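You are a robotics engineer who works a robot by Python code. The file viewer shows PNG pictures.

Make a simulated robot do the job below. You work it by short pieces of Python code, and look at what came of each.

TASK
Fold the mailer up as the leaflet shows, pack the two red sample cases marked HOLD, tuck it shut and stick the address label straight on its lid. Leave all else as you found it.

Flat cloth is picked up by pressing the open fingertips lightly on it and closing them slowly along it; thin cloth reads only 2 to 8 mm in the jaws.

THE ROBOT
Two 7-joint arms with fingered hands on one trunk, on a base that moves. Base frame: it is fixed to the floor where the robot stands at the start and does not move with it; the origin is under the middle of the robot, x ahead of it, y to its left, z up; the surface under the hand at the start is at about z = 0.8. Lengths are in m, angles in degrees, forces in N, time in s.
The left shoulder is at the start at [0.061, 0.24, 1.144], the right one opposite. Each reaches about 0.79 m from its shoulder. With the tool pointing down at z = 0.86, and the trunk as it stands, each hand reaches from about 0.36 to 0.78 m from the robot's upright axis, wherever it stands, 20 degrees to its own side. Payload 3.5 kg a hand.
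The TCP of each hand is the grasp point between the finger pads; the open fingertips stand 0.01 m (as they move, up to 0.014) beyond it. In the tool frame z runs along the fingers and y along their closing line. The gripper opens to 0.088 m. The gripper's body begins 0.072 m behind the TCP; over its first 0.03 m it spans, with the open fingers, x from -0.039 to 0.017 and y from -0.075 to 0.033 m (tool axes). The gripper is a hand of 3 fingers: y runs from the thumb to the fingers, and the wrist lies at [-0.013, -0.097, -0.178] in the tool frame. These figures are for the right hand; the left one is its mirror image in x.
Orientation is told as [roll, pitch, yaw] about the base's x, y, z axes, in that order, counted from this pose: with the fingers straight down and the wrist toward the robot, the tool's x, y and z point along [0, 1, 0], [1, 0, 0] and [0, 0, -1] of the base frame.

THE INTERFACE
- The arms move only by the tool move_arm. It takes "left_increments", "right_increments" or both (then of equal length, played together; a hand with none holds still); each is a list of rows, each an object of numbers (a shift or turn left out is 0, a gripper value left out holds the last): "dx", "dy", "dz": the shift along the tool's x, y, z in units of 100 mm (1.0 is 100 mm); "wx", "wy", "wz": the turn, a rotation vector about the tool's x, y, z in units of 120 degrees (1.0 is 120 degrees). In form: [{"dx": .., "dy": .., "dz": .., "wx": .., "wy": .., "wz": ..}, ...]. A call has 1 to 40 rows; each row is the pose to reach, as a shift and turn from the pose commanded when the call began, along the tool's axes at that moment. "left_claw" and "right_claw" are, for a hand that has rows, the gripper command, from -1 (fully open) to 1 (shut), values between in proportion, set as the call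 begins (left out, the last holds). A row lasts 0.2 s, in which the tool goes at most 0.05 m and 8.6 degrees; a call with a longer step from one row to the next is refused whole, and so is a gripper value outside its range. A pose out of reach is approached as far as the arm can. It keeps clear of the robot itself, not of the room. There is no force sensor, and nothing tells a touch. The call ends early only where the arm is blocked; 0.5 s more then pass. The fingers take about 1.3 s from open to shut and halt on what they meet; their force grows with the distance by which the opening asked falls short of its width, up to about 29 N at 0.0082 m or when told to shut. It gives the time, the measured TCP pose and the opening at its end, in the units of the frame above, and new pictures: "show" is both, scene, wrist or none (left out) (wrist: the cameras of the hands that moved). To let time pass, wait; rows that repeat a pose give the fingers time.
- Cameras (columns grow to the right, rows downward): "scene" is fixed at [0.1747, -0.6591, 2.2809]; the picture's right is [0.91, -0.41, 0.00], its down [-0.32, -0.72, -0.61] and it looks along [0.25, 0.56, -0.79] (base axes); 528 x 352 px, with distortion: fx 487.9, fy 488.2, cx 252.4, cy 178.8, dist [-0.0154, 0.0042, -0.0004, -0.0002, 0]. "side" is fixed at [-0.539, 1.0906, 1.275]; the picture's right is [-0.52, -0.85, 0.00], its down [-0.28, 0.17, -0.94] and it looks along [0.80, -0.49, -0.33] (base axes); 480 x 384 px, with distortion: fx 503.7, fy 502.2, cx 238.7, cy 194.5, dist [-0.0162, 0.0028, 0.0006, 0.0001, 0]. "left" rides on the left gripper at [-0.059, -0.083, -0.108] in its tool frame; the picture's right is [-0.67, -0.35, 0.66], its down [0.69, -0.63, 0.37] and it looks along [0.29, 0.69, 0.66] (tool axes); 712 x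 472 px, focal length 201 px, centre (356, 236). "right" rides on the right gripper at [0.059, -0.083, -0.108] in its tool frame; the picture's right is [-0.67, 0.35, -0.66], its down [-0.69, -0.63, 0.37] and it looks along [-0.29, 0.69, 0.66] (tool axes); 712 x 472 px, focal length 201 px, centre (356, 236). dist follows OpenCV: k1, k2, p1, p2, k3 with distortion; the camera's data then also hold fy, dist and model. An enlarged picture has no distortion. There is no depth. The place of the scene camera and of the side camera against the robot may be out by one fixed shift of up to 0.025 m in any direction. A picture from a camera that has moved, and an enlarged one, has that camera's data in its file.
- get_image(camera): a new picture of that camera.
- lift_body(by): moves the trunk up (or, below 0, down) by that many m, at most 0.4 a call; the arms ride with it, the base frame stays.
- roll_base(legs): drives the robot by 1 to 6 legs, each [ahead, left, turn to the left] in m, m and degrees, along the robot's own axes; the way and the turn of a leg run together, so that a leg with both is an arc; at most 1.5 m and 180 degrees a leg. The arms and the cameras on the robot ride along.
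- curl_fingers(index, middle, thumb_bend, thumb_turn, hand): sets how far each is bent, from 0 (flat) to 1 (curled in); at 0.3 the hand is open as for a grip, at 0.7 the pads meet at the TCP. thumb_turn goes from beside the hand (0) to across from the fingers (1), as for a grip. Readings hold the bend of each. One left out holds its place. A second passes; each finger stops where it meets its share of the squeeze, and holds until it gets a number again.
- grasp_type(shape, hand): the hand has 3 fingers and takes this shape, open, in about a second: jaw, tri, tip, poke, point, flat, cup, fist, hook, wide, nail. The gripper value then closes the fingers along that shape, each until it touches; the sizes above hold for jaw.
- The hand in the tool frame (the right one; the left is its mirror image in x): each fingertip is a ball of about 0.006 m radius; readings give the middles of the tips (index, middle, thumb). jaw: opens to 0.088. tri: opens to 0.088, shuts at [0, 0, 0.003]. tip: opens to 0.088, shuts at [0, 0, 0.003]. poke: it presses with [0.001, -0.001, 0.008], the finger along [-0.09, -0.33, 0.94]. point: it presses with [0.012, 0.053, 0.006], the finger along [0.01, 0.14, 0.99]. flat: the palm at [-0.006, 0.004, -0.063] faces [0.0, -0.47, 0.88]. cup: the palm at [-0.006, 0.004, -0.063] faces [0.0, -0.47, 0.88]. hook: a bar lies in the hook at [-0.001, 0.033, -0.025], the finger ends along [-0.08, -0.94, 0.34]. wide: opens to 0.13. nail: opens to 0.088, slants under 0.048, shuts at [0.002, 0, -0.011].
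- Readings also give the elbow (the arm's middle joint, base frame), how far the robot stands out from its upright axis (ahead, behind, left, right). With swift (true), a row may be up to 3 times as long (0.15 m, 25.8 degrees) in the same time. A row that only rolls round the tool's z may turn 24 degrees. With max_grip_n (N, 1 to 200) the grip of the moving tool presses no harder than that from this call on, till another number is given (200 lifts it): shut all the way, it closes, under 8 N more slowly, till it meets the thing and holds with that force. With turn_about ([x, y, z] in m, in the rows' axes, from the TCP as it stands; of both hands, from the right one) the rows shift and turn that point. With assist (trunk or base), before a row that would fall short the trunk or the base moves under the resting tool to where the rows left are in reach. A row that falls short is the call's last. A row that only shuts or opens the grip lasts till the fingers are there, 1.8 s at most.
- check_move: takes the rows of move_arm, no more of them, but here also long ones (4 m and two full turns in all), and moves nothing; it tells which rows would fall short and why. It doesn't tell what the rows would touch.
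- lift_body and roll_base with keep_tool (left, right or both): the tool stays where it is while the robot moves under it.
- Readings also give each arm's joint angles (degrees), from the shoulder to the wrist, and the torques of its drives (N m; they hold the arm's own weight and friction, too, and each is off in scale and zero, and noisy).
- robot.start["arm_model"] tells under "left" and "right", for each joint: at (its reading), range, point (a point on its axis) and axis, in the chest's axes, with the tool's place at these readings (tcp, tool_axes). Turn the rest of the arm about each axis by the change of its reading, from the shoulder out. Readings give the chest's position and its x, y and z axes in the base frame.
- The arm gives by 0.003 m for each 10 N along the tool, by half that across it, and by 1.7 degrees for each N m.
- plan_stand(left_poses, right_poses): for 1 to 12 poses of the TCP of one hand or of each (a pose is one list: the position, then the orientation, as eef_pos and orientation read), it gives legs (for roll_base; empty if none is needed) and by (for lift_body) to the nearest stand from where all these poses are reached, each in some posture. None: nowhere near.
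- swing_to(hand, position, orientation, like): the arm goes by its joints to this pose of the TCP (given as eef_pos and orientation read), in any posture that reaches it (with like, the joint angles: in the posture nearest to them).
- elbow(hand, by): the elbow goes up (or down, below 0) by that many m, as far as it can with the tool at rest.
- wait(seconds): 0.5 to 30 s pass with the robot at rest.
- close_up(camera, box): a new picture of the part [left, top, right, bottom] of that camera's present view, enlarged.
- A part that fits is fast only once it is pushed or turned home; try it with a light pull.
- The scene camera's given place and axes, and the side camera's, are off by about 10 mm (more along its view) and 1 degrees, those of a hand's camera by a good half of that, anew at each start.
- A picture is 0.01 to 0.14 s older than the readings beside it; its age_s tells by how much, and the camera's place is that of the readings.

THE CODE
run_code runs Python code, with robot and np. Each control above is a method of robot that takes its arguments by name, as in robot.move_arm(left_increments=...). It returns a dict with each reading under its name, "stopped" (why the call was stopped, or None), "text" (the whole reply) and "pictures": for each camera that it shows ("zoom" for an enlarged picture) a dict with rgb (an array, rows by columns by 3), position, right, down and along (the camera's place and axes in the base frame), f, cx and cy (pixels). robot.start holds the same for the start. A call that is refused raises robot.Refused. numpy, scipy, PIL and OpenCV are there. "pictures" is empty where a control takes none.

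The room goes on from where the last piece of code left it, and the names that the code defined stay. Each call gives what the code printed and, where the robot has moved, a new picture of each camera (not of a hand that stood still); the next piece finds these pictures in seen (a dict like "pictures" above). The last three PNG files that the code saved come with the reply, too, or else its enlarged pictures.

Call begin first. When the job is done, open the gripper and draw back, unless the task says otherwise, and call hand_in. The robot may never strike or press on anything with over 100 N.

Request:
begin()

```text
The code runs in /workdir/runs/start0.
time: 0.0
left_eef_pos: [0.4051, 0.3245, 1.0666]
left_orientation: [-0.2, 0.1, 0.0]
left_grip_width: 0.0875
left_shape: jaw
left_bend: [0.3, 0.3, 0.3, 0.97]
left_fingertips: [[-0.0045, 0.05, 0.002], [0.009, 0.0498, 0.0031], [0.0002, -0.0491, 0.0008]]
left_joint angles: [27.2, 123.8, -11.8, 134.2, 104.4, -55.9, 69.5]
left_joint torques: [4.35, 7.18, 4.79, -3.68, -0.26, 0.07, 0.0]
left_elbow: [0.0731, 0.492, 1.3125]
right_eef_pos: [0.47, -0.0277, 1.0259]
right_orientation: [0.0, 0.1, 0.1]
right_grip_width: 0.0874
right_shape: jaw
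right_bend: [0.3, 0.3, 0.3, 0.97]
right_fingertips: [[0.005, 0.0494, 0.0018], [-0.0084, 0.05, 0.0033], [0.0001, -0.0505, 0.0011]]
right_joint angles: [112.0, 47.1, -87.0, 117.4, -140.9, 95.0, -109.7]
right_joint torques: [13.16, 3.56, 4.75, -1.87, -0.33, -0.13, 0.07]
right_elbow: [0.3444, -0.3225, 1.2665]
trunk travel left (down, up): [-0.225, 0.23]
robot x, y, heading: [-0.0023, 0.0027, -0.1]
stands out: [0.533, 0.245, 0.572, 0.381]
chest position: [0.0151, 0.0014, 1.1475]
chest axes: [[0.9898, -0.0002, -0.1423], [0.0, 1.0, -0.0011], [0.1423, 0.001, 0.9898]]
at 0 s; pictures: scene, right, left, side
```

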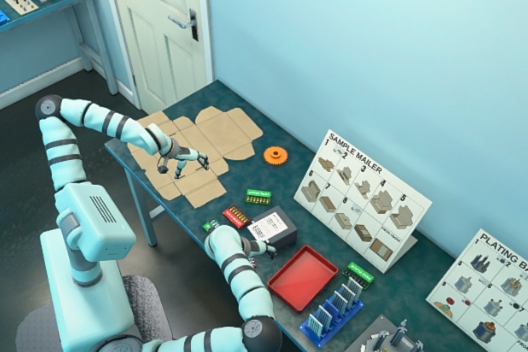

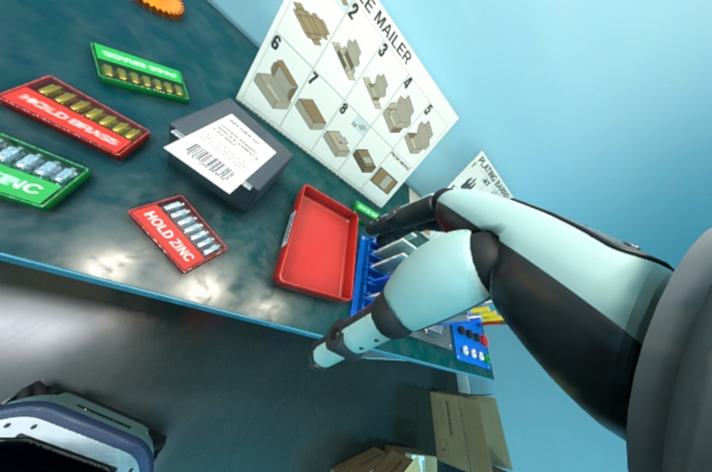

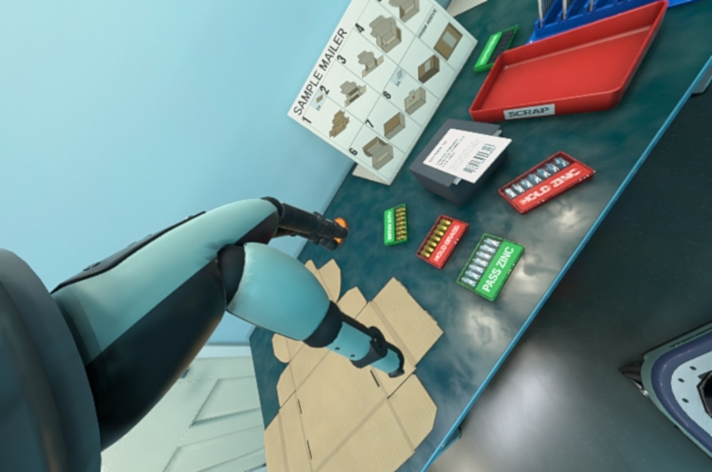

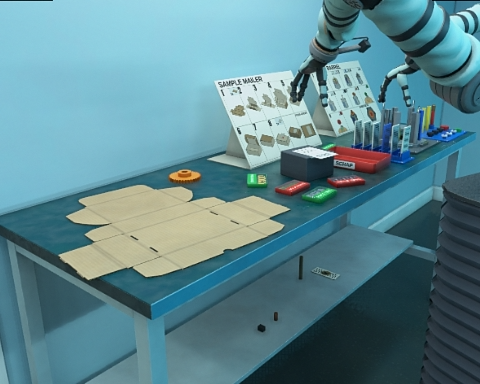

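```python
from PIL import Image
import json
print(robot.start.keys())
print(robot.start['arm_model'])
def zoom(cam, box, name=None):
    r = robot.close_up(camera=cam, box=box)
    p = r['pictures']['zoom']
    if name: Image.fromarray(p['rgb']).save(name)
    return p
z1=zoom('scene',[285,120,440,280],'a.png')
z2=zoom('side',[205,65,330,175],'b.png')
z3=zoom('right',[230,0,470,210],'c.png')
print(z1['rgb'].shape, {k:v for k,v in z1.items() if k!='rgb'})
```

```text
dict_keys(['stopped', 'text', 'time', 'left_eef_pos', 'left_orientation', 'left_grip_width', 'left_shape', 'left_bend', 'left_fingertips', 'left_joint angles', 'left_joint torques', 'left_elbow', 'right_eef_pos', 'right_orientation', 'right_grip_width', 'right_shape', 'right_bend', 'right_fingertips', 'right_joint angles', 'right_joint torques', 'right_elbow', 'trunk travel left (down, up)', 'robot x, y, heading', 'stands out', 'chest position', 'chest axes', 'pictures', 'arm_model'])
{'left': {'at': [27.18, 123.83, -11.79, 134.23, 104.4, -55.87, 69.51], 'range': [[-66.0, 170.0], [-23.0, 147.0], [-147.0, 147.0], [2.0, 144.0], [-164.0, 164.0], [-164.0, 164.0], [-172.0, 172.0]], 'point': [[0.0368, 0.1718, 0.0011], [0.0459, 0.2385, 0.0033], [0.0339, 0.3144, 0.0509], [0.0338, 0.4906, 0.1701], [0.1217, 0.4523, 0.1714], [0.2733, 0.335, 0.139], [0.3124, 0.335, 0.1004]], 'axis': [[0.0009, -0.955, -0.2965], [0.8884, -0.1353, 0.4386], [0.1323, -0.8395, -0.5271], [0.2488, 0.5428, -0.8021], [-0.7798, 0.6034, 0.1665], [-0.9254, -0.305, -0.225], [-0.711, -0.0012, 0.7032]], 'slides': [False, False, False, False, False, False, False], 'tcp': [0.3949, 0.3225, -0.0229], 'tool_axes': [[-0.002, 1.0, -0.0003], [0.9895, 0.002, 0.1447], [0.1447, 0.0, -0.9895]]}, 'right': {'at': [111.98, 47.08, -86.98, 117.4, -140.92, 95.03, -109.65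], 'range': [[-66.0, 170.0], [-23.0, 147.0], [-147.0, 147.0], [2.0, 144.0], [-164.0, 164.0], [-164.0, 164.0], [-172.0, 172.0]], 'point': [[0.0369, -0.1742, 0.0007], [0.0553, -0.2335, 0.0268], [0.1278, -0.2679, 0.0683], [0.3098, -0.3223, 0.1642], [0.3383, -0.2313, 0.1539], [0.3427, -0.0425, 0.1078], [0.3818, -0.0424, 0.069]], 'axis': [[-0.0006, -0.9556, 0.2945], [0.3766, -0.2731, -0.8852], [0.8028, -0.3806, 0.459], [-0.4004, 0.2262, 0.888], [0.0227, 0.9712, -0.2371], [-0.2196, 0.2929, -0.9306], [0.7097, 0.0012, -0.7045]], 'slides': [False, False, False, False, False, False, False], 'tcp': [0.464, -0.0295, -0.0544], 'tool_axes': [[0.0001, 1.0, 0.0018], [0.9898, -0.0003, 0.1428], [0.1428, 0.0018, -0.9898]]}}
(354, 528, 3) {'position': array([ 0.1747, -0.6591,  2.2809]), 'right': array([ 0.914 , -0.4057,  0.    ]), 'down': array([-0.3201, -0.7213, -0.6142]), 'along': array([ 0.2491,  0.5614, -0.7892]), 'f': 1077.7, 'cx': 20.0, 'cy': 129.9, 'age_s': 0.095}
at 0 s; pictures: a.png, b.png, c.png
```

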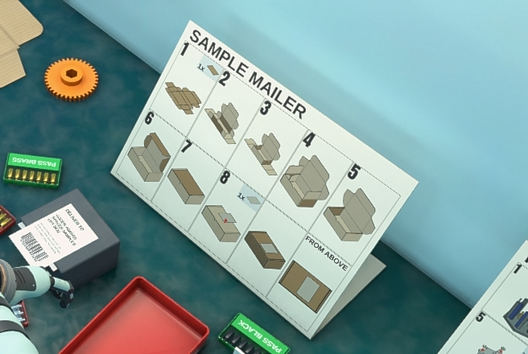

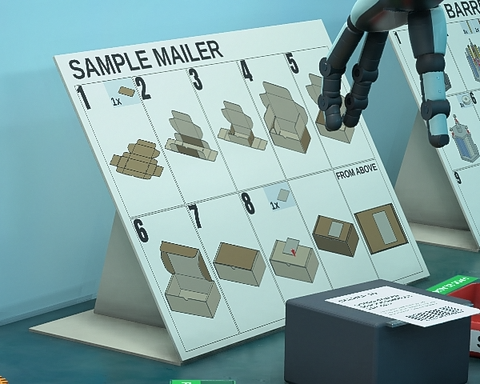

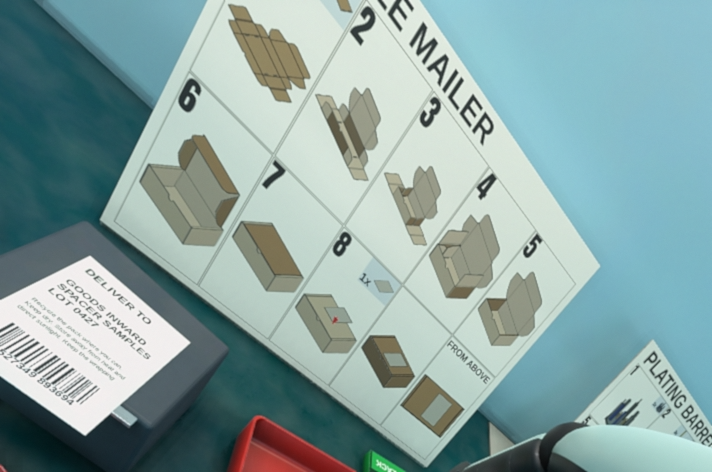

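```python
z1=zoom('side',[218,85,270,125],'a.png')
z2=zoom('side',[255,82,305,122],'b.png')
z3=zoom('side',[235,112,315,160],'c.png')
```

```text
at 0 s; pictures: a.png, b.png, c.png
```

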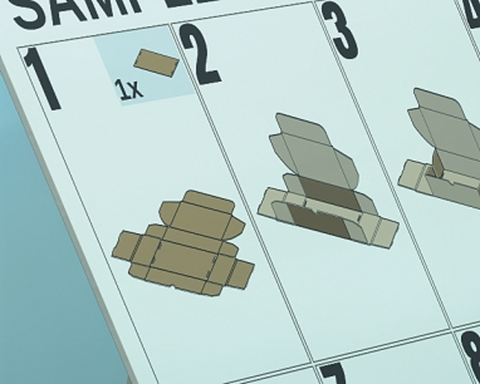

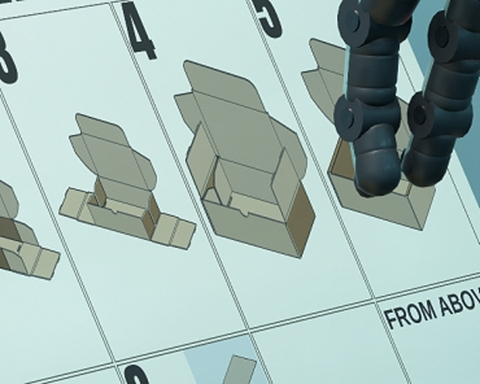

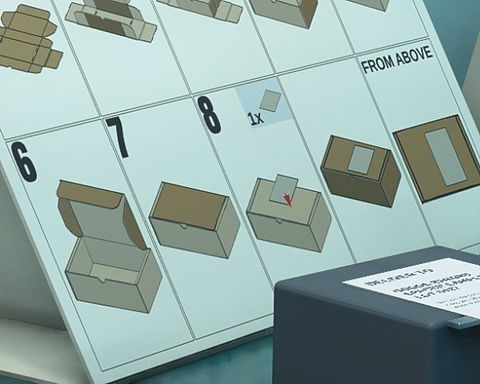

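```python
z1=zoom('scene',[115,95,275,215],'a.png')
z2=zoom('side',[50,170,300,290],'b.png')
z3=zoom('scene',[190,180,320,280],'c.png')
```

```text
at 0 s; pictures: a.png, b.png, c.png
```

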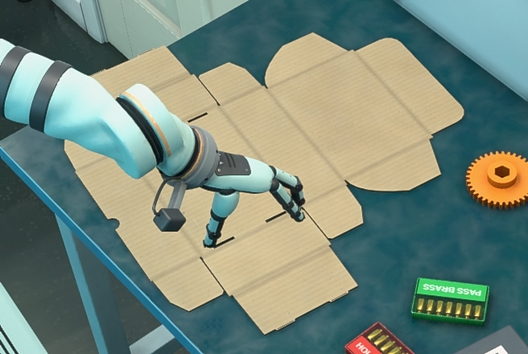

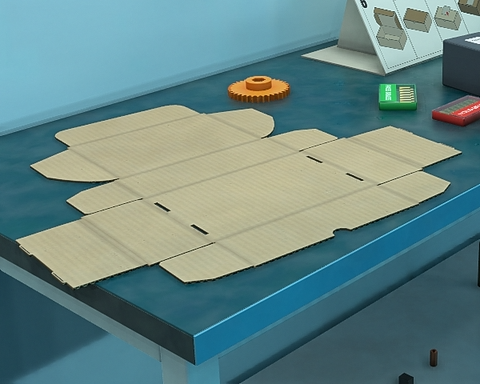

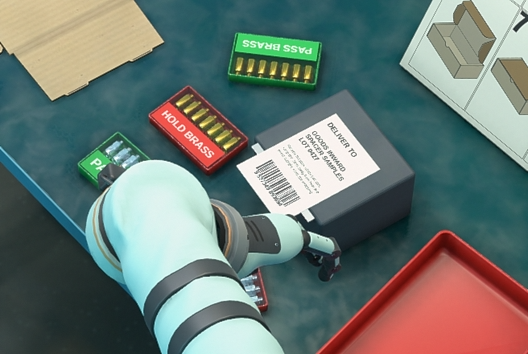

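```python
import cv2
from scipy.spatial.transform import Rotation as Rot, Slerp
np.set_printoptions(precision=4, suppress=True, linewidth=160)
R0=np.array([[0,1,0],[1,0,0],[0,0,-1.]]).T
def o2R(o): return Rot.from_euler('xyz',o,degrees=True).as_matrix()@R0
def R2o(R): return Rot.from_matrix(R@R0.T).as_euler('xyz',degrees=True)
def ray(p,u,v):
    fy=p.get('fy',p['f'])
    x=(u-p['cx'])/p['f']; y=(v-p['cy'])/fy
    if 'dist' in p and p['dist'] is not None:
        K=np.array([[p['f'],0,p['cx']],[0,fy,p['cy']],[0,0,1]])
        x,y=cv2.undistortPoints(np.array([[[u,v]]],float),K,np.array(p['dist'],float))[0,0]
    d=np.array(p['right'])*x+np.array(p['down'])*y+np.array(p['along'])
    return np.array(p['position'],float), d/np.linalg.norm(d)
def onz(p,u,v,z=0.8):
    o,d=ray(p,u,v); return o+d*(z-o[2])/d[2]
def proj(p,P):
    P=np.atleast_2d(P)-np.array(p['position'])
    x=P@np.array(p['right']);y=P@np.array(p['down']);z=P@np.array(p['along'])
    x=x/z;y=y/z
    if 'dist' in p and p['dist'] is not None:
        k1,k2,p1,p2,k3=p['dist']; r2=x*x+y*y; s=1+k1*r2+k2*r2*r2+k3*r2**3
        x,y=x*s+2*p1*x*y+p2*(r2+2*x*x), y*s+p1*(r2+2*y*y)+2*p2*x*y
    return np.c_[x*p['f']+p['cx'],y*p.get('fy',p['f'])+p['cy']]
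def tri(*obs):
    A=np.zeros((3,3));b=np.zeros(3);rs=[]
    for p,u,v in obs:
        o,d=ray(p,u,v);M=np.eye(3)-np.outer(d,d);A+=M;b+=M@o;rs.append((o,M))
    X=np.linalg.solve(A,b)
    return X,[round(float(np.linalg.norm(M@(X-o))),4) for o,M in rs]
for k,p in robot.start['pictures'].items(): print(k,{a:b for a,b in p.items() if a!='rgb'})
zs,zd=z1,z2
# corners
print(tri((zs,268,335),(zd,461,153)))
print(tri((zs,357,286),(zd,389,126)))
print(tri((zs,165,46),(zd,17,240)))
print(tri((zs,313,33),(zd,32,166)))
print(tri((zs,440,174),(zd,252,109)))
print(tri((zs,192,310),(zd,443,192)))
print(tri((zs,115,224),(zd,340,230)))
```

```text
scene {'position': array([ 0.1747, -0.6591,  2.2809]), 'right': array([ 0.914 , -0.4057,  0.    ]), 'down': array([-0.3201, -0.7213, -0.6142]), 'along': array([ 0.2491,  0.5614, -0.7892]), 'f': 487.9, 'cx': 252.4, 'cy': 178.8, 'fy': 488.2, 'dist': array([-0.0154,  0.0042, -0.0004, -0.0002,  0.    ]), 'model': 'radial', 'age_s': 0.095}
right {'position': array([0.3868, 0.0305, 1.1334]), 'right': array([ 0.3497, -0.6703,  0.6546]), 'down': array([-0.6302, -0.6853, -0.3651]), 'along': array([ 0.6933, -0.2849, -0.6619]), 'f': 200.7, 'cx': 356.0, 'cy': 236.0, 'age_s': 0.044}
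left {'position': array([0.3228, 0.2656, 1.174 ]), 'right': array([-0.3473, -0.6716, -0.6545]), 'down': array([-0.6306,  0.6838, -0.367 ]), 'along': array([ 0.694 ,  0.2853, -0.6609]), 'f': 200.7, 'cx': 356.0, 'cy': 236.0, 'age_s': 0.034}
side {'position': array([-0.539 ,  1.0906,  1.275 ]), 'right': array([-0.5233, -0.8521,  0.    ]), 'down': array([-0.2814,  0.1728, -0.9439]), 'along': array([ 0.8043, -0.4939, -0.3303]), 'f': 503.7, 'cx': 238.7, 'cy': 194.5, 'fy': 502.2, 'dist': array([-0.0162,  0.0028,  0.0006,  0.0001,  0.    ]), 'model': 'radial', 'age_s': 0.099}
(array([0.4025, 0.3508, 0.8123]), [0.009, 0.009])
(array([0.5325, 0.3776, 0.8141]), [0.0116, 0.0116])
(array([0.4416, 0.9083, 0.8065]), [0.0155, 0.0155])
(array([0.6485, 0.8432, 0.8079]), [0.0145, 0.0145])
(array([0.7057, 0.5091, 0.8123]), [0.012, 0.012])
(array([0.3293, 0.433 , 0.8017]), [0.0091, 0.0091])
(array([0.2809, 0.604 , 0.8107]), [0.0125, 0.0125])
at 0 s; pictures: none, as the robot has not moved
```

```python
z1=zoom('right',[285,0,400,100],'a.png')
z2=zoom('right',[345,65,460,165],'b.png')
z3=zoom('right',[245,50,415,205],'c.png')
```

```text
at 0 s; pictures: a.png, b.png, c.png
```

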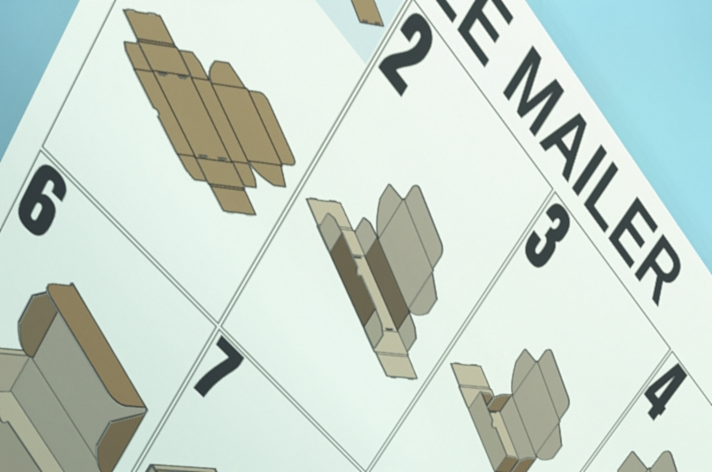

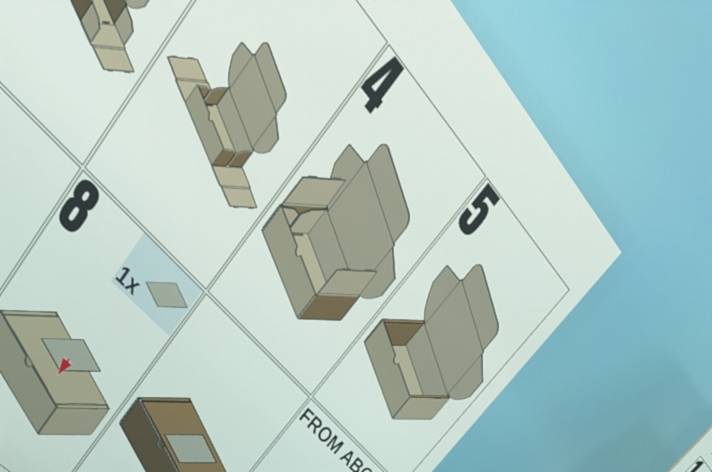

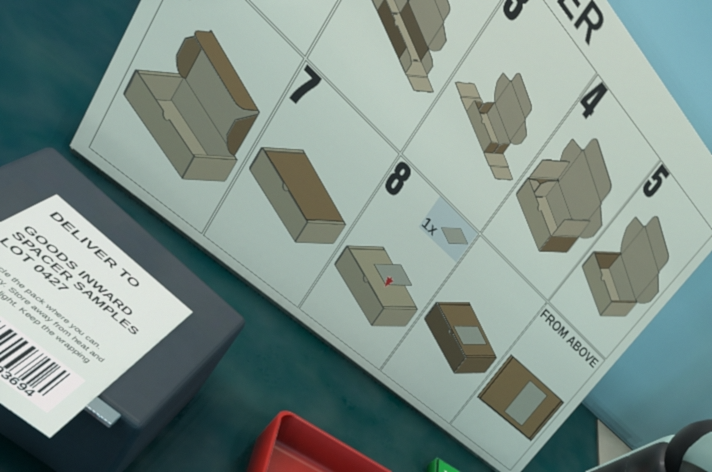

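```python
S=dict(robot.start)
CMD={}
def meas(h): return np.array(S[h+'_eef_pos'],float), o2R(S[h+'_orientation'])
def sync(h=None):
    for k in ([h] if h else ['left','right']): CMD[k]=meas(k)
sync()
def upd(r):
    global S
    S=dict(S); S.update({k:v for k,v in r.items()})
    if r.get('stopped'): print('STOPPED:',r['stopped'])
    return r
def st(hs=('left','right')):
    for h in hs:
        p,R=meas(h); 
        print(h,'p',p,'o',S[h+'_orientation'],'w',S[h+'_grip_width'],'err(mm)',np.round((p-CMD[h][0])*1000,1),'rot',np.round(Rot.from_matrix(R@CMD[h][1].T).as_rotvec(degrees=True),1),'q',S[h+'_joint angles'])
def asR(o):
    o=np.asarray(o,float)
    return o if o.shape==(3,3) else o2R(o)
def nsteps(a,b,v,w):
    d=np.linalg.norm(b[0]-a[0]); ang=np.degrees(np.linalg.norm(Rot.from_matrix(b[1]@a[1].T).as_rotvec()))
    return max(1,int(np.ceil(max(d/v,ang/w)-1e-6)))
def lerp(a,b,t):
    rv=Rot.from_matrix(b[1]@a[1].T).as_rotvec()
    return a[0]+(b[0]-a[0])*t, Rot.from_rotvec(rv*t).as_matrix()@a[1]
def rowof(base,q):
    d=base[1].T@(q[0]-base[0])*10; w=Rot.from_matrix(base[1].T@q[1]).as_rotvec(degrees=True)/120
    return dict(dx=float(d[0]),dy=float(d[1]),dz=float(d[2]),wx=float(w[0]),wy=float(w[1]),wz=float(w[2]))
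def norm_wps(h,wps):
    if wps is None: return None
    if isinstance(wps,tuple): wps=[wps]
    out=[];last=CMD[h]
    for p,o in wps:
        last=(last[0] if p is None else np.array(p,float), last[1] if o is None else asR(o)); out.append(last)
    return out
def mv(L=None,R=None,lc=None,rc=None,v=0.035,w=7,**kw):
    W={h:norm_wps(h,x) for h,x in (('left',L),('right',R)) if x is not None}
    n=max(len(x) for x in W.values())
    for h in W: W[h]+= [W[h][-1]]*(n-len(W[h]))
    T={h:[] for h in W}; prev={h:CMD[h] for h in W}
    for i in range(n):
        k=max(nsteps(prev[h],W[h][i],v,w) for h in W)
        for h in W:
            T[h]+=[lerp(prev[h],W[h][i],(j+1)/k) for j in range(k)]; prev[h]=W[h][i]
    N=len(next(iter(T.values())))
    for s in range(0,N,40):
        a=dict(kw)
        for h in T:
            a[h+'_increments']=[rowof(CMD[h],q) for q in T[h][s:s+40]]
        if lc is not None: a['left_claw']=lc
        if rc is not None: a['right_claw']=rc
        r=upd(robot.move_arm(**a))
        if r.get('stopped'):
            print(r['text'][:600])
            for h in T: sync(h)
            return False
        for h in T: CMD[h]=T[h][s:s+40][-1]
    return True
def chk(h,wps):
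    W=norm_wps(h,wps)
    r=robot.check_move(**{h+'_increments':[rowof(CMD[h],q) for q in W]})
    print(r['text'][:900]); return r
def img(c): return robot.get_image(camera=c)['pictures'][c]
def ortho(p,xr,yr,z=0.8,res=0.001,grid=0.05):
    # picture: up = +x, left = +y
    xs=np.arange(xr[1],xr[0],-res); ys=np.arange(yr[1],yr[0],-res)
    Y,X=np.meshgrid(ys,xs); P=np.c_[X.ravel(),Y.ravel(),np.full(X.size,z)]
    uv=proj(p,P).astype(np.float32)
    beh=((P-p['position'])@p['along'])<=0; uv[beh]=-10
    im=cv2.remap(np.ascontiguousarray(p['rgb']),uv[:,0].reshape(X.shape),uv[:,1].reshape(X.shape),cv2.INTER_CUBIC)
    if grid:
        for x in np.arange(np.ceil(xr[0]/grid)*grid,xr[1],grid):
            r_=int(round((xr[1]-x)/res)); im[r_:r_+1,::4]=(255,0,0); cv2.putText(im,'%.2f'%x,(0,r_-2),0,0.35,(255,255,0),1)
        for y in np.arange(np.ceil(yr[0]/grid)*grid,yr[1],grid):
            c=int(round((yr[1]-y)/res)); im[::4,c:c+1]=(255,0,0); cv2.putText(im,'%.2f'%y,(c+1,10),0,0.35,(255,255,0),1)
    return im
def save(im,n): Image.fromarray(im['rgb'] if isinstance(im,dict) else im).save(n)
chk('left',([0.42,0.50,1.08],[0,25,20]))
```

```text
every row is in reach
left fingertips at the last pose, as now bent (base frame): [[0.461, 0.51, 1.059], [0.457, 0.523, 1.058], [0.375, 0.484, 1.102]]
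at 0 s; pictures: scene, side
```

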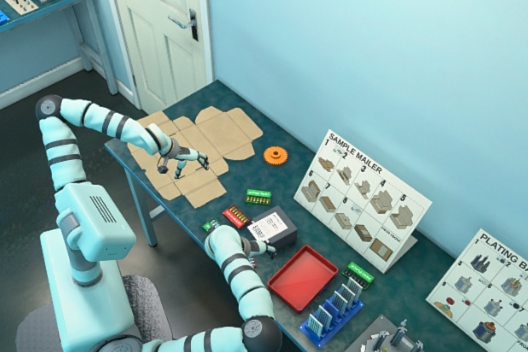

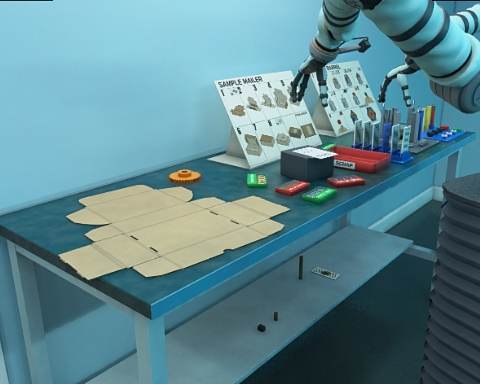

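```python
P0=robot.start['pictures']
save(ortho(P0['scene'],(0.1,1.0),(-0.4,1.05),res=0.0015,grid=0.1),'a.png')
save(ortho(P0['left'],(0.1,1.0),(-0.4,1.05),res=0.0015,grid=0.1),'b.png')
save(ortho(P0['right'],(0.1,1.0),(-0.4,1.05),res=0.0015,grid=0.1),'c.png')
```

```text
at 0 s; pictures: a.png, b.png, c.png
```

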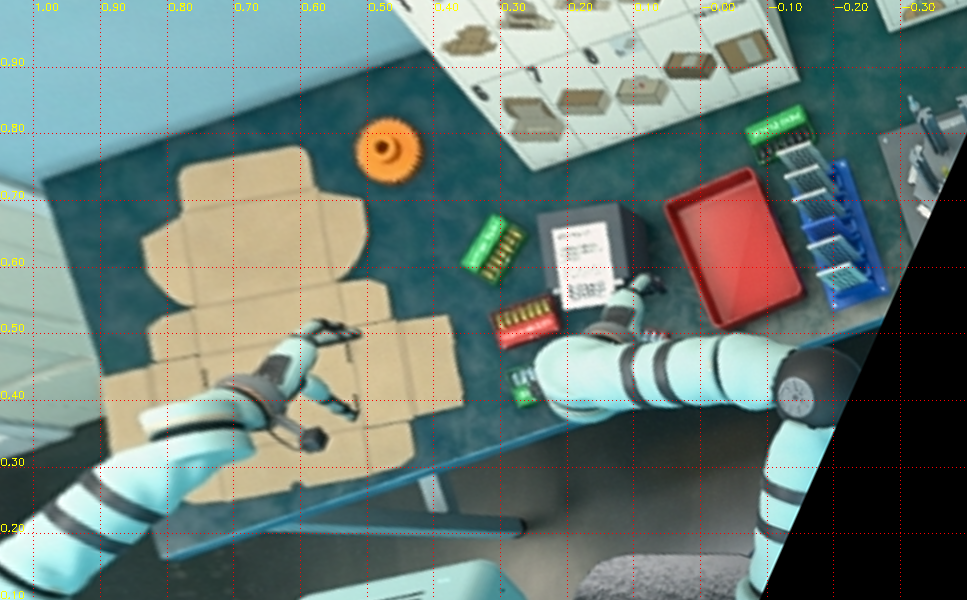

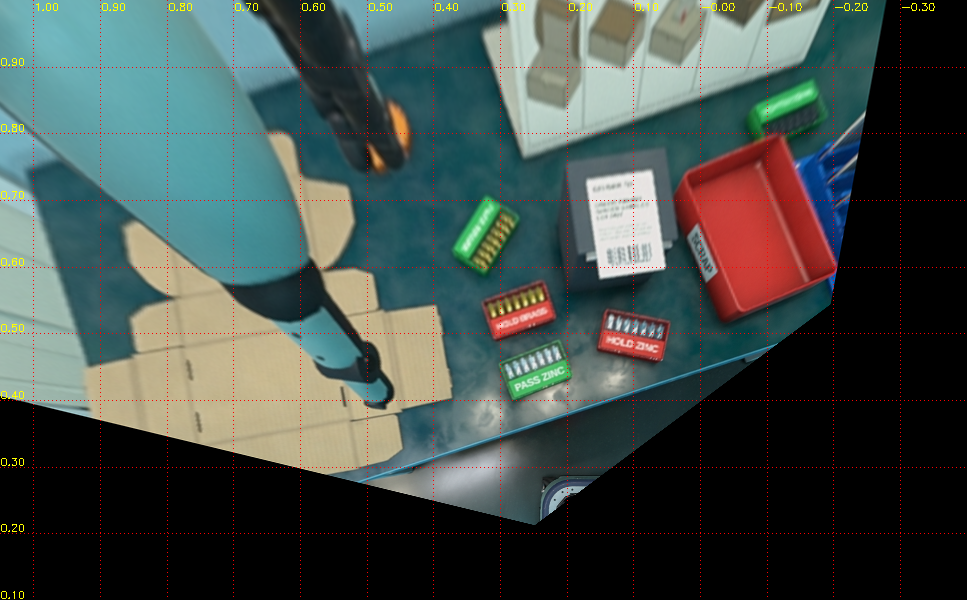

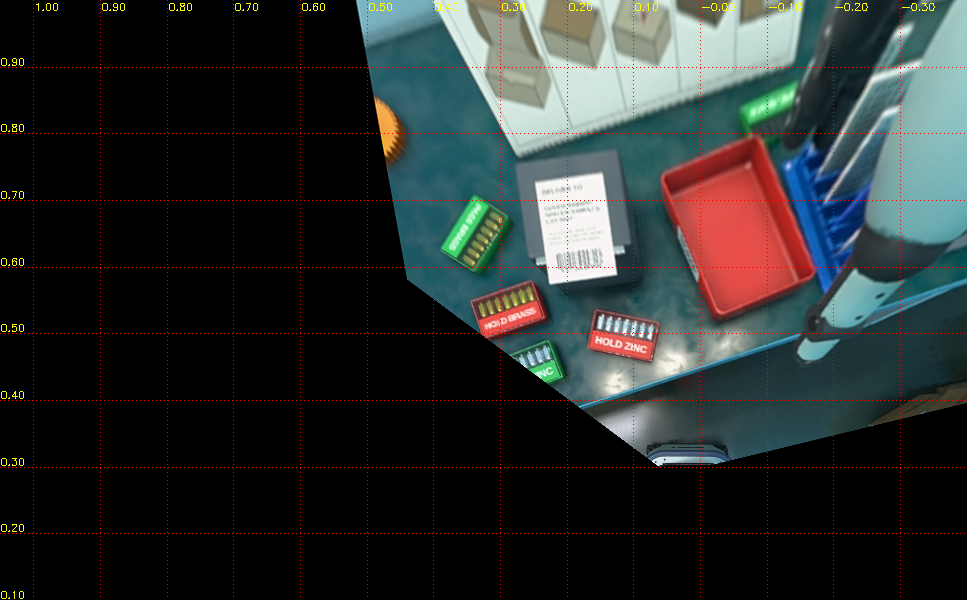

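```python
r=upd(robot.roll_base(legs=[[-0.11,0.55,0],[0,0,10]])); sync()
print(r['text'])
```

```text
time: 4.1
left_eef_pos: [0.2331, 0.9484, 1.0655]
left_orientation: [0.0, 0.2, 10.2]
left_grip_width: 0.0875
left_shape: jaw
left_bend: [0.3, 0.3, 0.3, 0.97]
left_fingertips: [[-0.0045, 0.05, 0.002], [0.009, 0.0498, 0.0031], [0.0002, -0.0491, 0.0008]]
left_joint angles: [27.1, 123.8, -11.7, 134.2, 104.5, -56.0, 69.5]
left_joint torques: [4.42, 7.54, 4.82, -3.96, -0.28, 0.12, -0.02]
left_elbow: [-0.1239, 1.0593, 1.3128]
right_eef_pos: [0.3577, 0.6133, 1.0264]
right_orientation: [0.1, 0.2, 9.8]
right_grip_width: 0.0875
right_shape: jaw
right_bend: [0.3, 0.3, 0.3, 0.97]
right_fingertips: [[0.005, 0.0494, 0.0018], [-0.0084, 0.05, 0.0033], [0.0001, -0.0505, 0.0011]]
right_joint angles: [112.0, 47.1, -87.0, 117.4, -140.8, 95.1, -109.7]
right_joint torques: [13.53, 3.09, 4.76, -2.11, -0.29, -0.09, 0.1]
right_elbow: [0.2849, 0.3009, 1.267]
trunk travel left (down, up): [-0.225, 0.23]
robot x, y, heading: [-0.1105, 0.5613, 10.1]
stands out: [0.534, 0.265, 0.57, 0.383]
chest position: [-0.0956, 0.5623, 1.1478]
chest axes: [[0.9748, 0.1713, -0.1427], [-0.173, 0.9849, 0.0003], [0.1406, 0.0244, 0.9898]]
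at 4 s; pictures: scene, right, left, side
```

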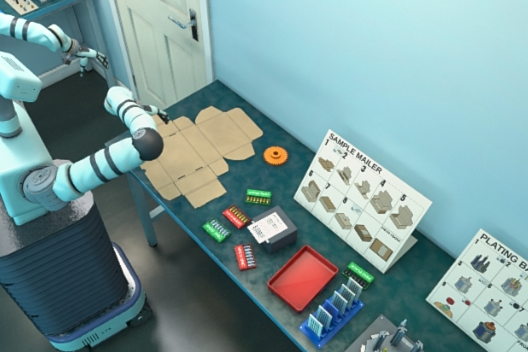

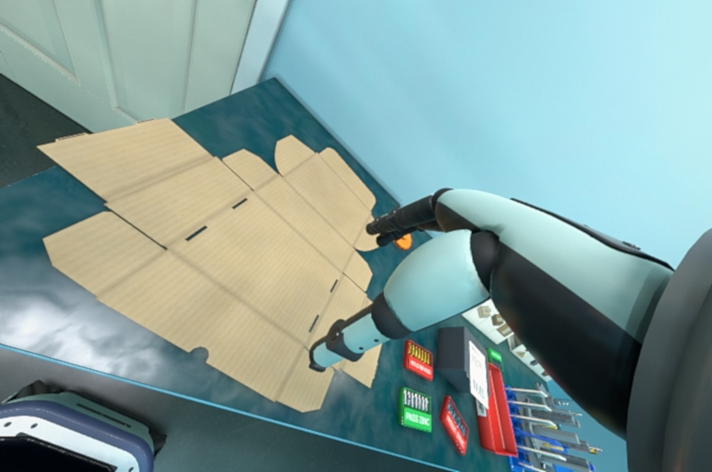

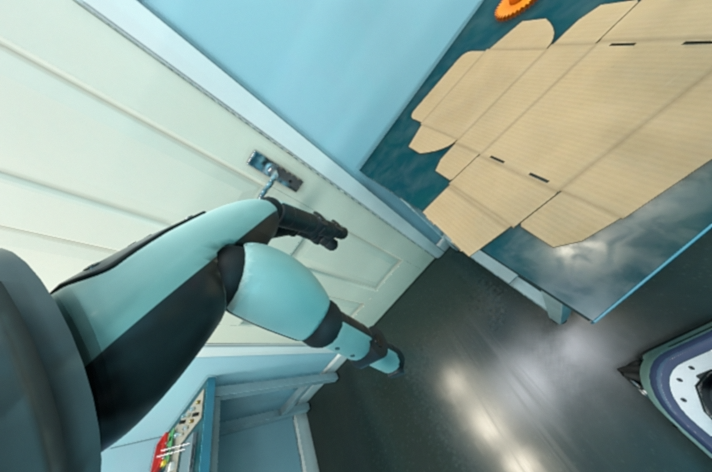

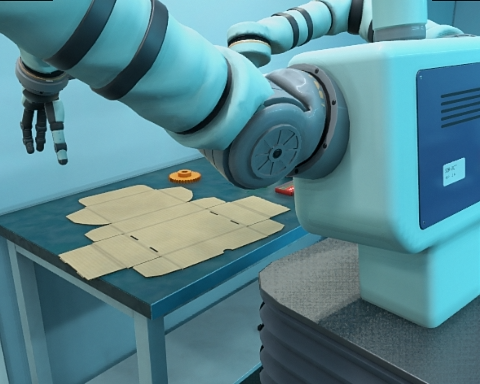

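```python
def tiles(cam,box,n=(2,2)):
    out=[]
    l,t,r,b=box; w=(r-l)/n[0]; h=(b-t)/n[1]
    for i in range(n[0]):
        for j in range(n[1]):
            out.append(zoom(cam,[int(max(0,l+i*w-4)),int(max(0,t+j*h-4)),int(min(712,l+(i+1)*w+4)),int(min(472,t+(j+1)*h+4))]))
    return out
def ortho_multi(ps,xr,yr,z=0.8,res=0.001,grid=0.05,frame=None):
    xs=np.arange(xr[1],xr[0],-res); ys=np.arange(yr[1],yr[0],-res)
    Y,X=np.meshgrid(ys,xs); P=np.c_[X.ravel(),Y.ravel(),np.full(X.size,z)]
    if frame is not None: P=P@frame[1].T+frame[0]
    im=np.zeros(X.shape+(3,),np.uint8)
    for p in ps:
        uv=proj(p,P).astype(np.float32); H,Wd=p['rgb'].shape[:2]
        ok=(((P-p['position'])@p['along'])>0)&(uv[:,0]>1)&(uv[:,0]<Wd-2)&(uv[:,1]>1)&(uv[:,1]<H-2)
        t=cv2.remap(np.ascontiguousarray(p['rgb']),uv[:,0].reshape(X.shape),uv[:,1].reshape(X.shape),cv2.INTER_CUBIC)
        ok=ok.reshape(X.shape); im[ok]=t[ok]
    if grid:
        for x in np.arange(np.ceil(xr[0]/grid)*grid,xr[1],grid):
            r_=int(round((xr[1]-x)/res)); im[r_:r_+1,::4]=(255,0,0); cv2.putText(im,'%.2f'%x,(0,r_-2),0,0.35,(255,255,0),1)
        for y in np.arange(np.ceil(yr[0]/grid)*grid,yr[1],grid):
            c=int(round((yr[1]-y)/res)); im[::4,c:c+1]=(255,0,0); cv2.putText(im,'%.2f'%y,(c+1,10),0,0.35,(255,255,0),1)
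    return im
VR1=tiles('right',[20,100,420,420]); VL1=tiles('left',[400,0,712,270])
FR1=img('right');FL1=img('left')
save(ortho_multi(VR1,(0.22,0.85),(0.33,0.97),res=0.0007),'a.png')
save(ortho_multi(VL1,(0.22,0.85),(0.33,0.97),res=0.0007),'b.png')
```

```text
at 4 s; pictures: a.png, b.png
```

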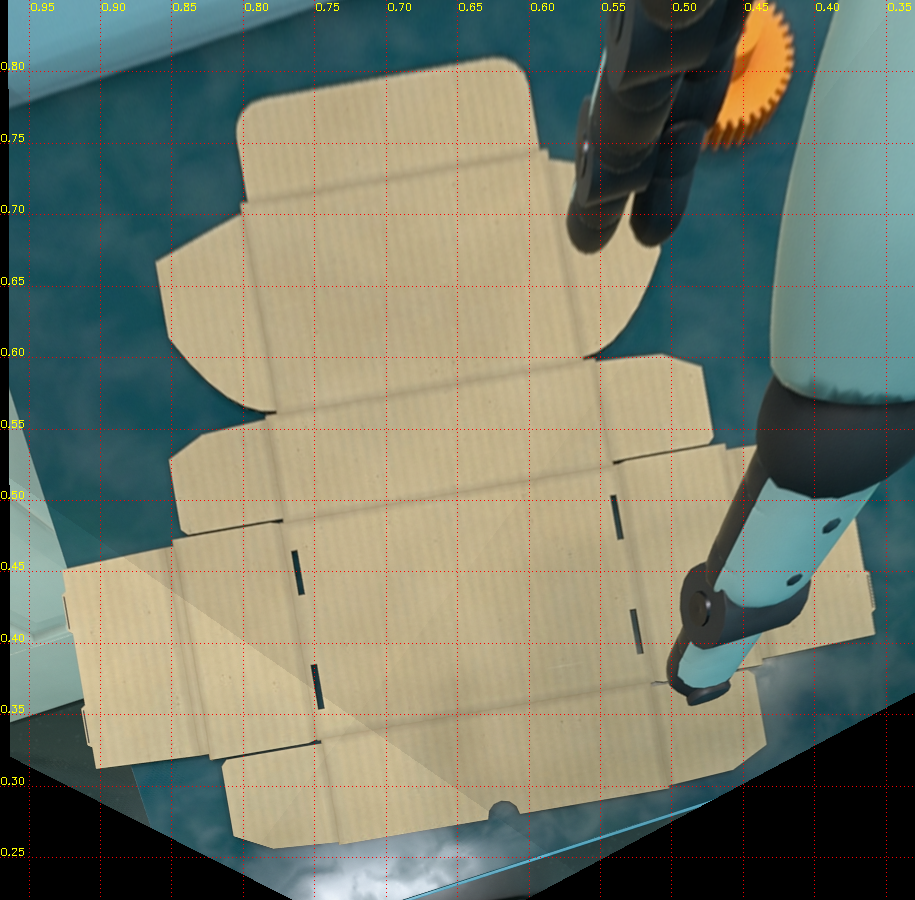

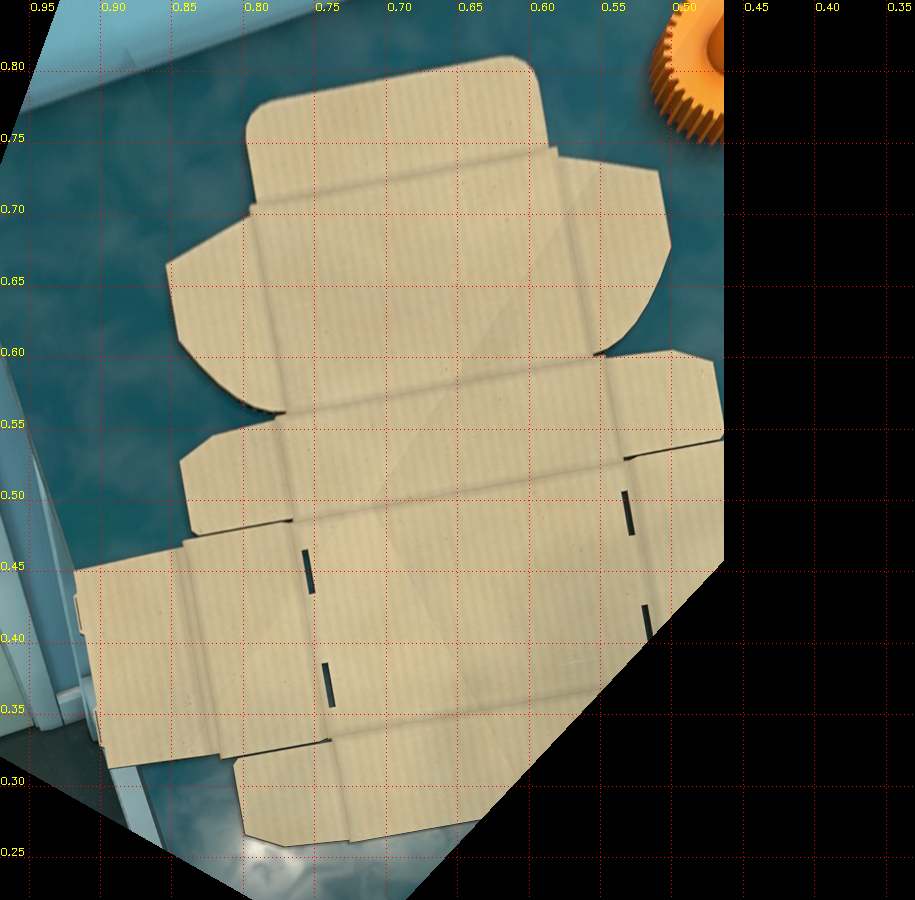

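```python
VIEWS=[]
def grab(h,full=True,n=(2,2),box=None):
    f=img(h)
    VIEWS.append(dict(cam=h,full=f,tiles=tiles(h,box or ([0,0,460,472] if h=='right' else [252,0,712,472]),n),pose=meas(h)))
VIEWS.append(dict(cam='right',full=FR1,tiles=VR1,pose=meas('right')))
VIEWS.append(dict(cam='left',full=FL1,tiles=VL1,pose=meas('left')))
for L,R in [(([0.30,0.92,1.06],[0,15,10]),([0.42,0.45,1.04],[0,15,10])),
            (([0.42,0.85,1.04],[15,25,-15]),([0.45,0.42,1.02],[-15,25,35])),
            (([0.38,0.80,1.00],[0,10,25]),([0.36,0.42,1.00],[0,0,20]))]:
    ok=mv(L=L,R=R); st()
    if not ok: break
    grab('left');grab('right')
def mont(ims,nc=2,s=1.0):
    ims=[i['rgb'] if isinstance(i,dict) else i for i in ims]
    ims=[cv2.resize(i,None,fx=s,fy=s,interpolation=cv2.INTER_AREA) for i in ims]
    H=max(i.shape[0] for i in ims);W=max(i.shape[1] for i in ims);nr=-(-len(ims)//nc)
    o=np.zeros((H*nr,W*nc,3),np.uint8)
    for k,i in enumerate(ims): o[k//nc*H:k//nc*H+i.shape[0],k%nc*W:k%nc*W+i.shape[1]]=i
    return o
save(mont([ortho_multi(v['tiles'],(0.22,0.85),(0.33,0.97),res=0.002,grid=0.1) for v in VIEWS],4),'a.png')
```

```text
left p [0.2986 0.9198 1.0632] o [0.1, 14.8, 9.9] w 0.0875 err(mm) [-1.4 -0.2  3.2] rot [ 0.1 -0.2 -0.1] q [-23.4, 142.1, 31.3, 108.4, 131.9, -57.2, 54.8]
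right p [0.4188 0.4496 1.042 ] o [-0.1, 14.9, 10.1] w 0.0875 err(mm) [-1.2 -0.4  2. ] rot [-0.1 -0.1  0.1] q [106.1, 73.0, -85.8, 109.8, -117.3, 86.8, -144.1]
left p [0.354  0.8875 1.0565] o [7.3, 18.9, -1.9] w 0.0875 err(mm) [-66.   37.5  16.5] rot [-8. -5. 16.] q [-66.3, 146.5, 84.3, 91.7, 122.4, -86.0, 56.4]
right p [0.4359 0.4322 1.03  ] o [-9.4, 20.5, 25.3] w 0.0875 err(mm) [-14.1  12.2  10. ] rot [  6.7  -1.3 -11.9] q [107.5, 69.0, -90.6, 102.4, -115.0, 87.8, -168.9]
left p [0.3322 0.8253 1.0183] o [-9.8, 9.9, 39.3] w 0.0875 err(mm) [-47.8  25.3  18.3] rot [-8.1 -5.2 16. ] q [-56.4, 146.6, 70.5, 113.2, 104.5, -75.6, 126.5]
right p [0.3478 0.4539 1.0084] o [6.3, -3.2, 8.1] w 0.0875 err(mm) [-12.2  33.9   8.4] rot [  6.9  -1.6 -11.7] q [97.3, 83.4, -83.9, 141.0, -146.6, 80.3, -109.0]
at 9 s; pictures: scene, right, left, side, a.png
```

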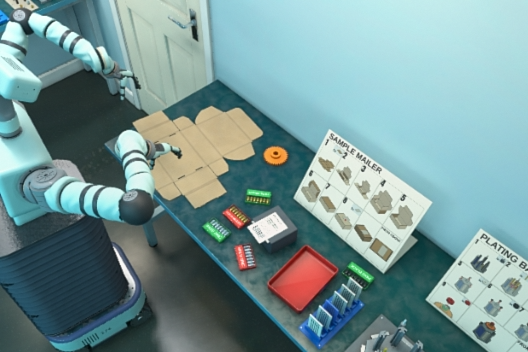

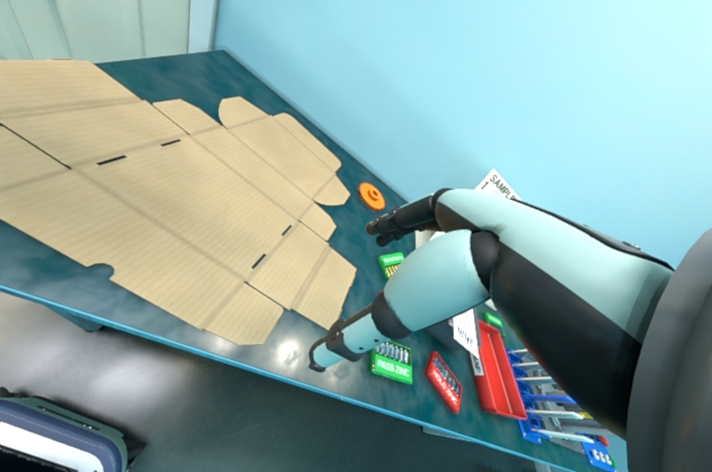

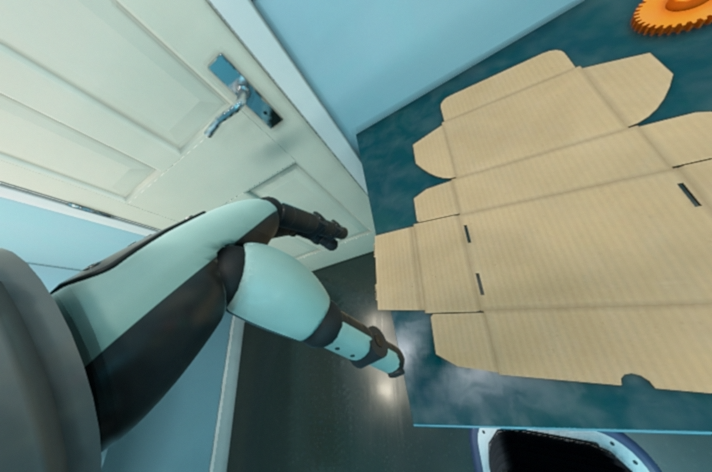

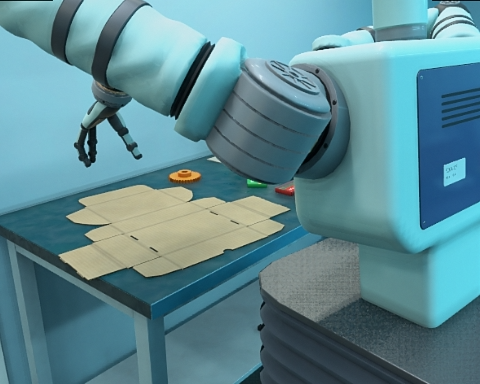

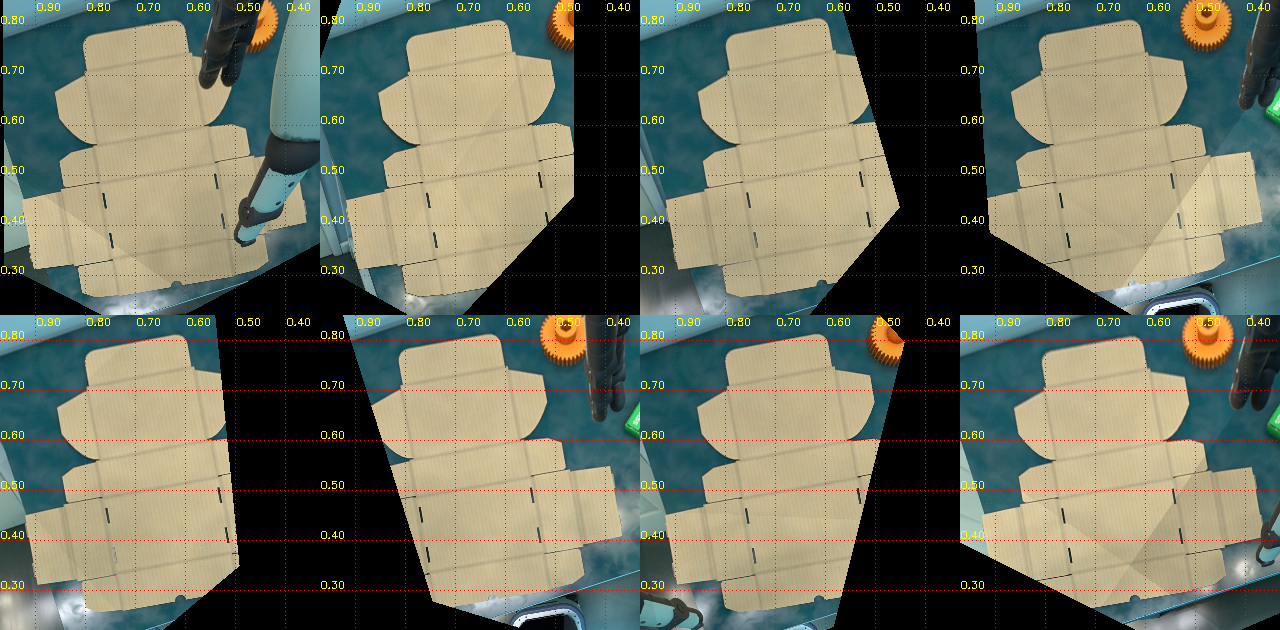

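```python
sync()
def extra(r):
    return [l for l in r['text'].split('\n') if not l.startswith(('time:','left_','right_','trunk travel','robot x','stands out','chest '))]
# reference ortho + features
XR=(0.22,0.85);YR=(0.33,0.97);RES=0.0005
def og(ps): return ortho_multi(ps,XR,YR,z=0.802,res=RES,grid=0)
for v in VIEWS: v['o']=og(v['tiles'])
zsc=[zoom('scene',[125,100,205,165]),zoom('scene',[190,100,270,165]),zoom('scene',[150,150,235,215])]
zsd=[zoom('side',[50,200,170,290]),zoom('side',[150,180,295,275]),zoom('side',[60,175,180,255])]
ref=VIEWS[3]['o'].copy(); 
m=ref.sum(2)==0; ref[m]=VIEWS[2]['o'][m]
save(cv2.resize(VIEWS[3]['o'],None,fx=.75,fy=.75),'a.png')
save(mont([og(zsc),og(zsd)],2,0.5),'b.png')
for v in VIEWS:
    p,R=v['pose'];f=v['full']
    print(v['cam'],R.T@(f['position']-p),R.T@f['along'],R.T@f['right'],f['f'])
```

```text
right [ 0.0577 -0.0848 -0.1069] [-0.2853  0.6933  0.6618] [-0.6691  0.3503 -0.6554] 200.7
left [-0.0585 -0.0827 -0.1076] [0.2838 0.6951 0.6604] [-0.6705 -0.3485  0.6549] 200.7
left [-0.0588 -0.0832 -0.1072] [0.2832 0.6945 0.6614] [-0.6716 -0.3488  0.6537] 200.7
right [ 0.0582 -0.0835 -0.1072] [-0.2841  0.6949  0.6607] [-0.6707  0.3484 -0.6549] 200.7
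left [-0.0607 -0.0837 -0.1065] [0.2851 0.6946 0.6605] [-0.6723 -0.3464  0.6544] 200.7
right [ 0.0573 -0.0832 -0.1071] [-0.2864  0.6933  0.6612] [-0.6706  0.3479 -0.6552] 200.7
left [-0.059  -0.0825 -0.1065] [0.2843 0.6951 0.6604] [-0.6697 -0.3488  0.6555] 200.7
right [ 0.0562 -0.0825 -0.1069] [-0.2844  0.6939  0.6616] [-0.6706  0.3492 -0.6545] 200.7
at 9 s; pictures: a.png, b.png
```

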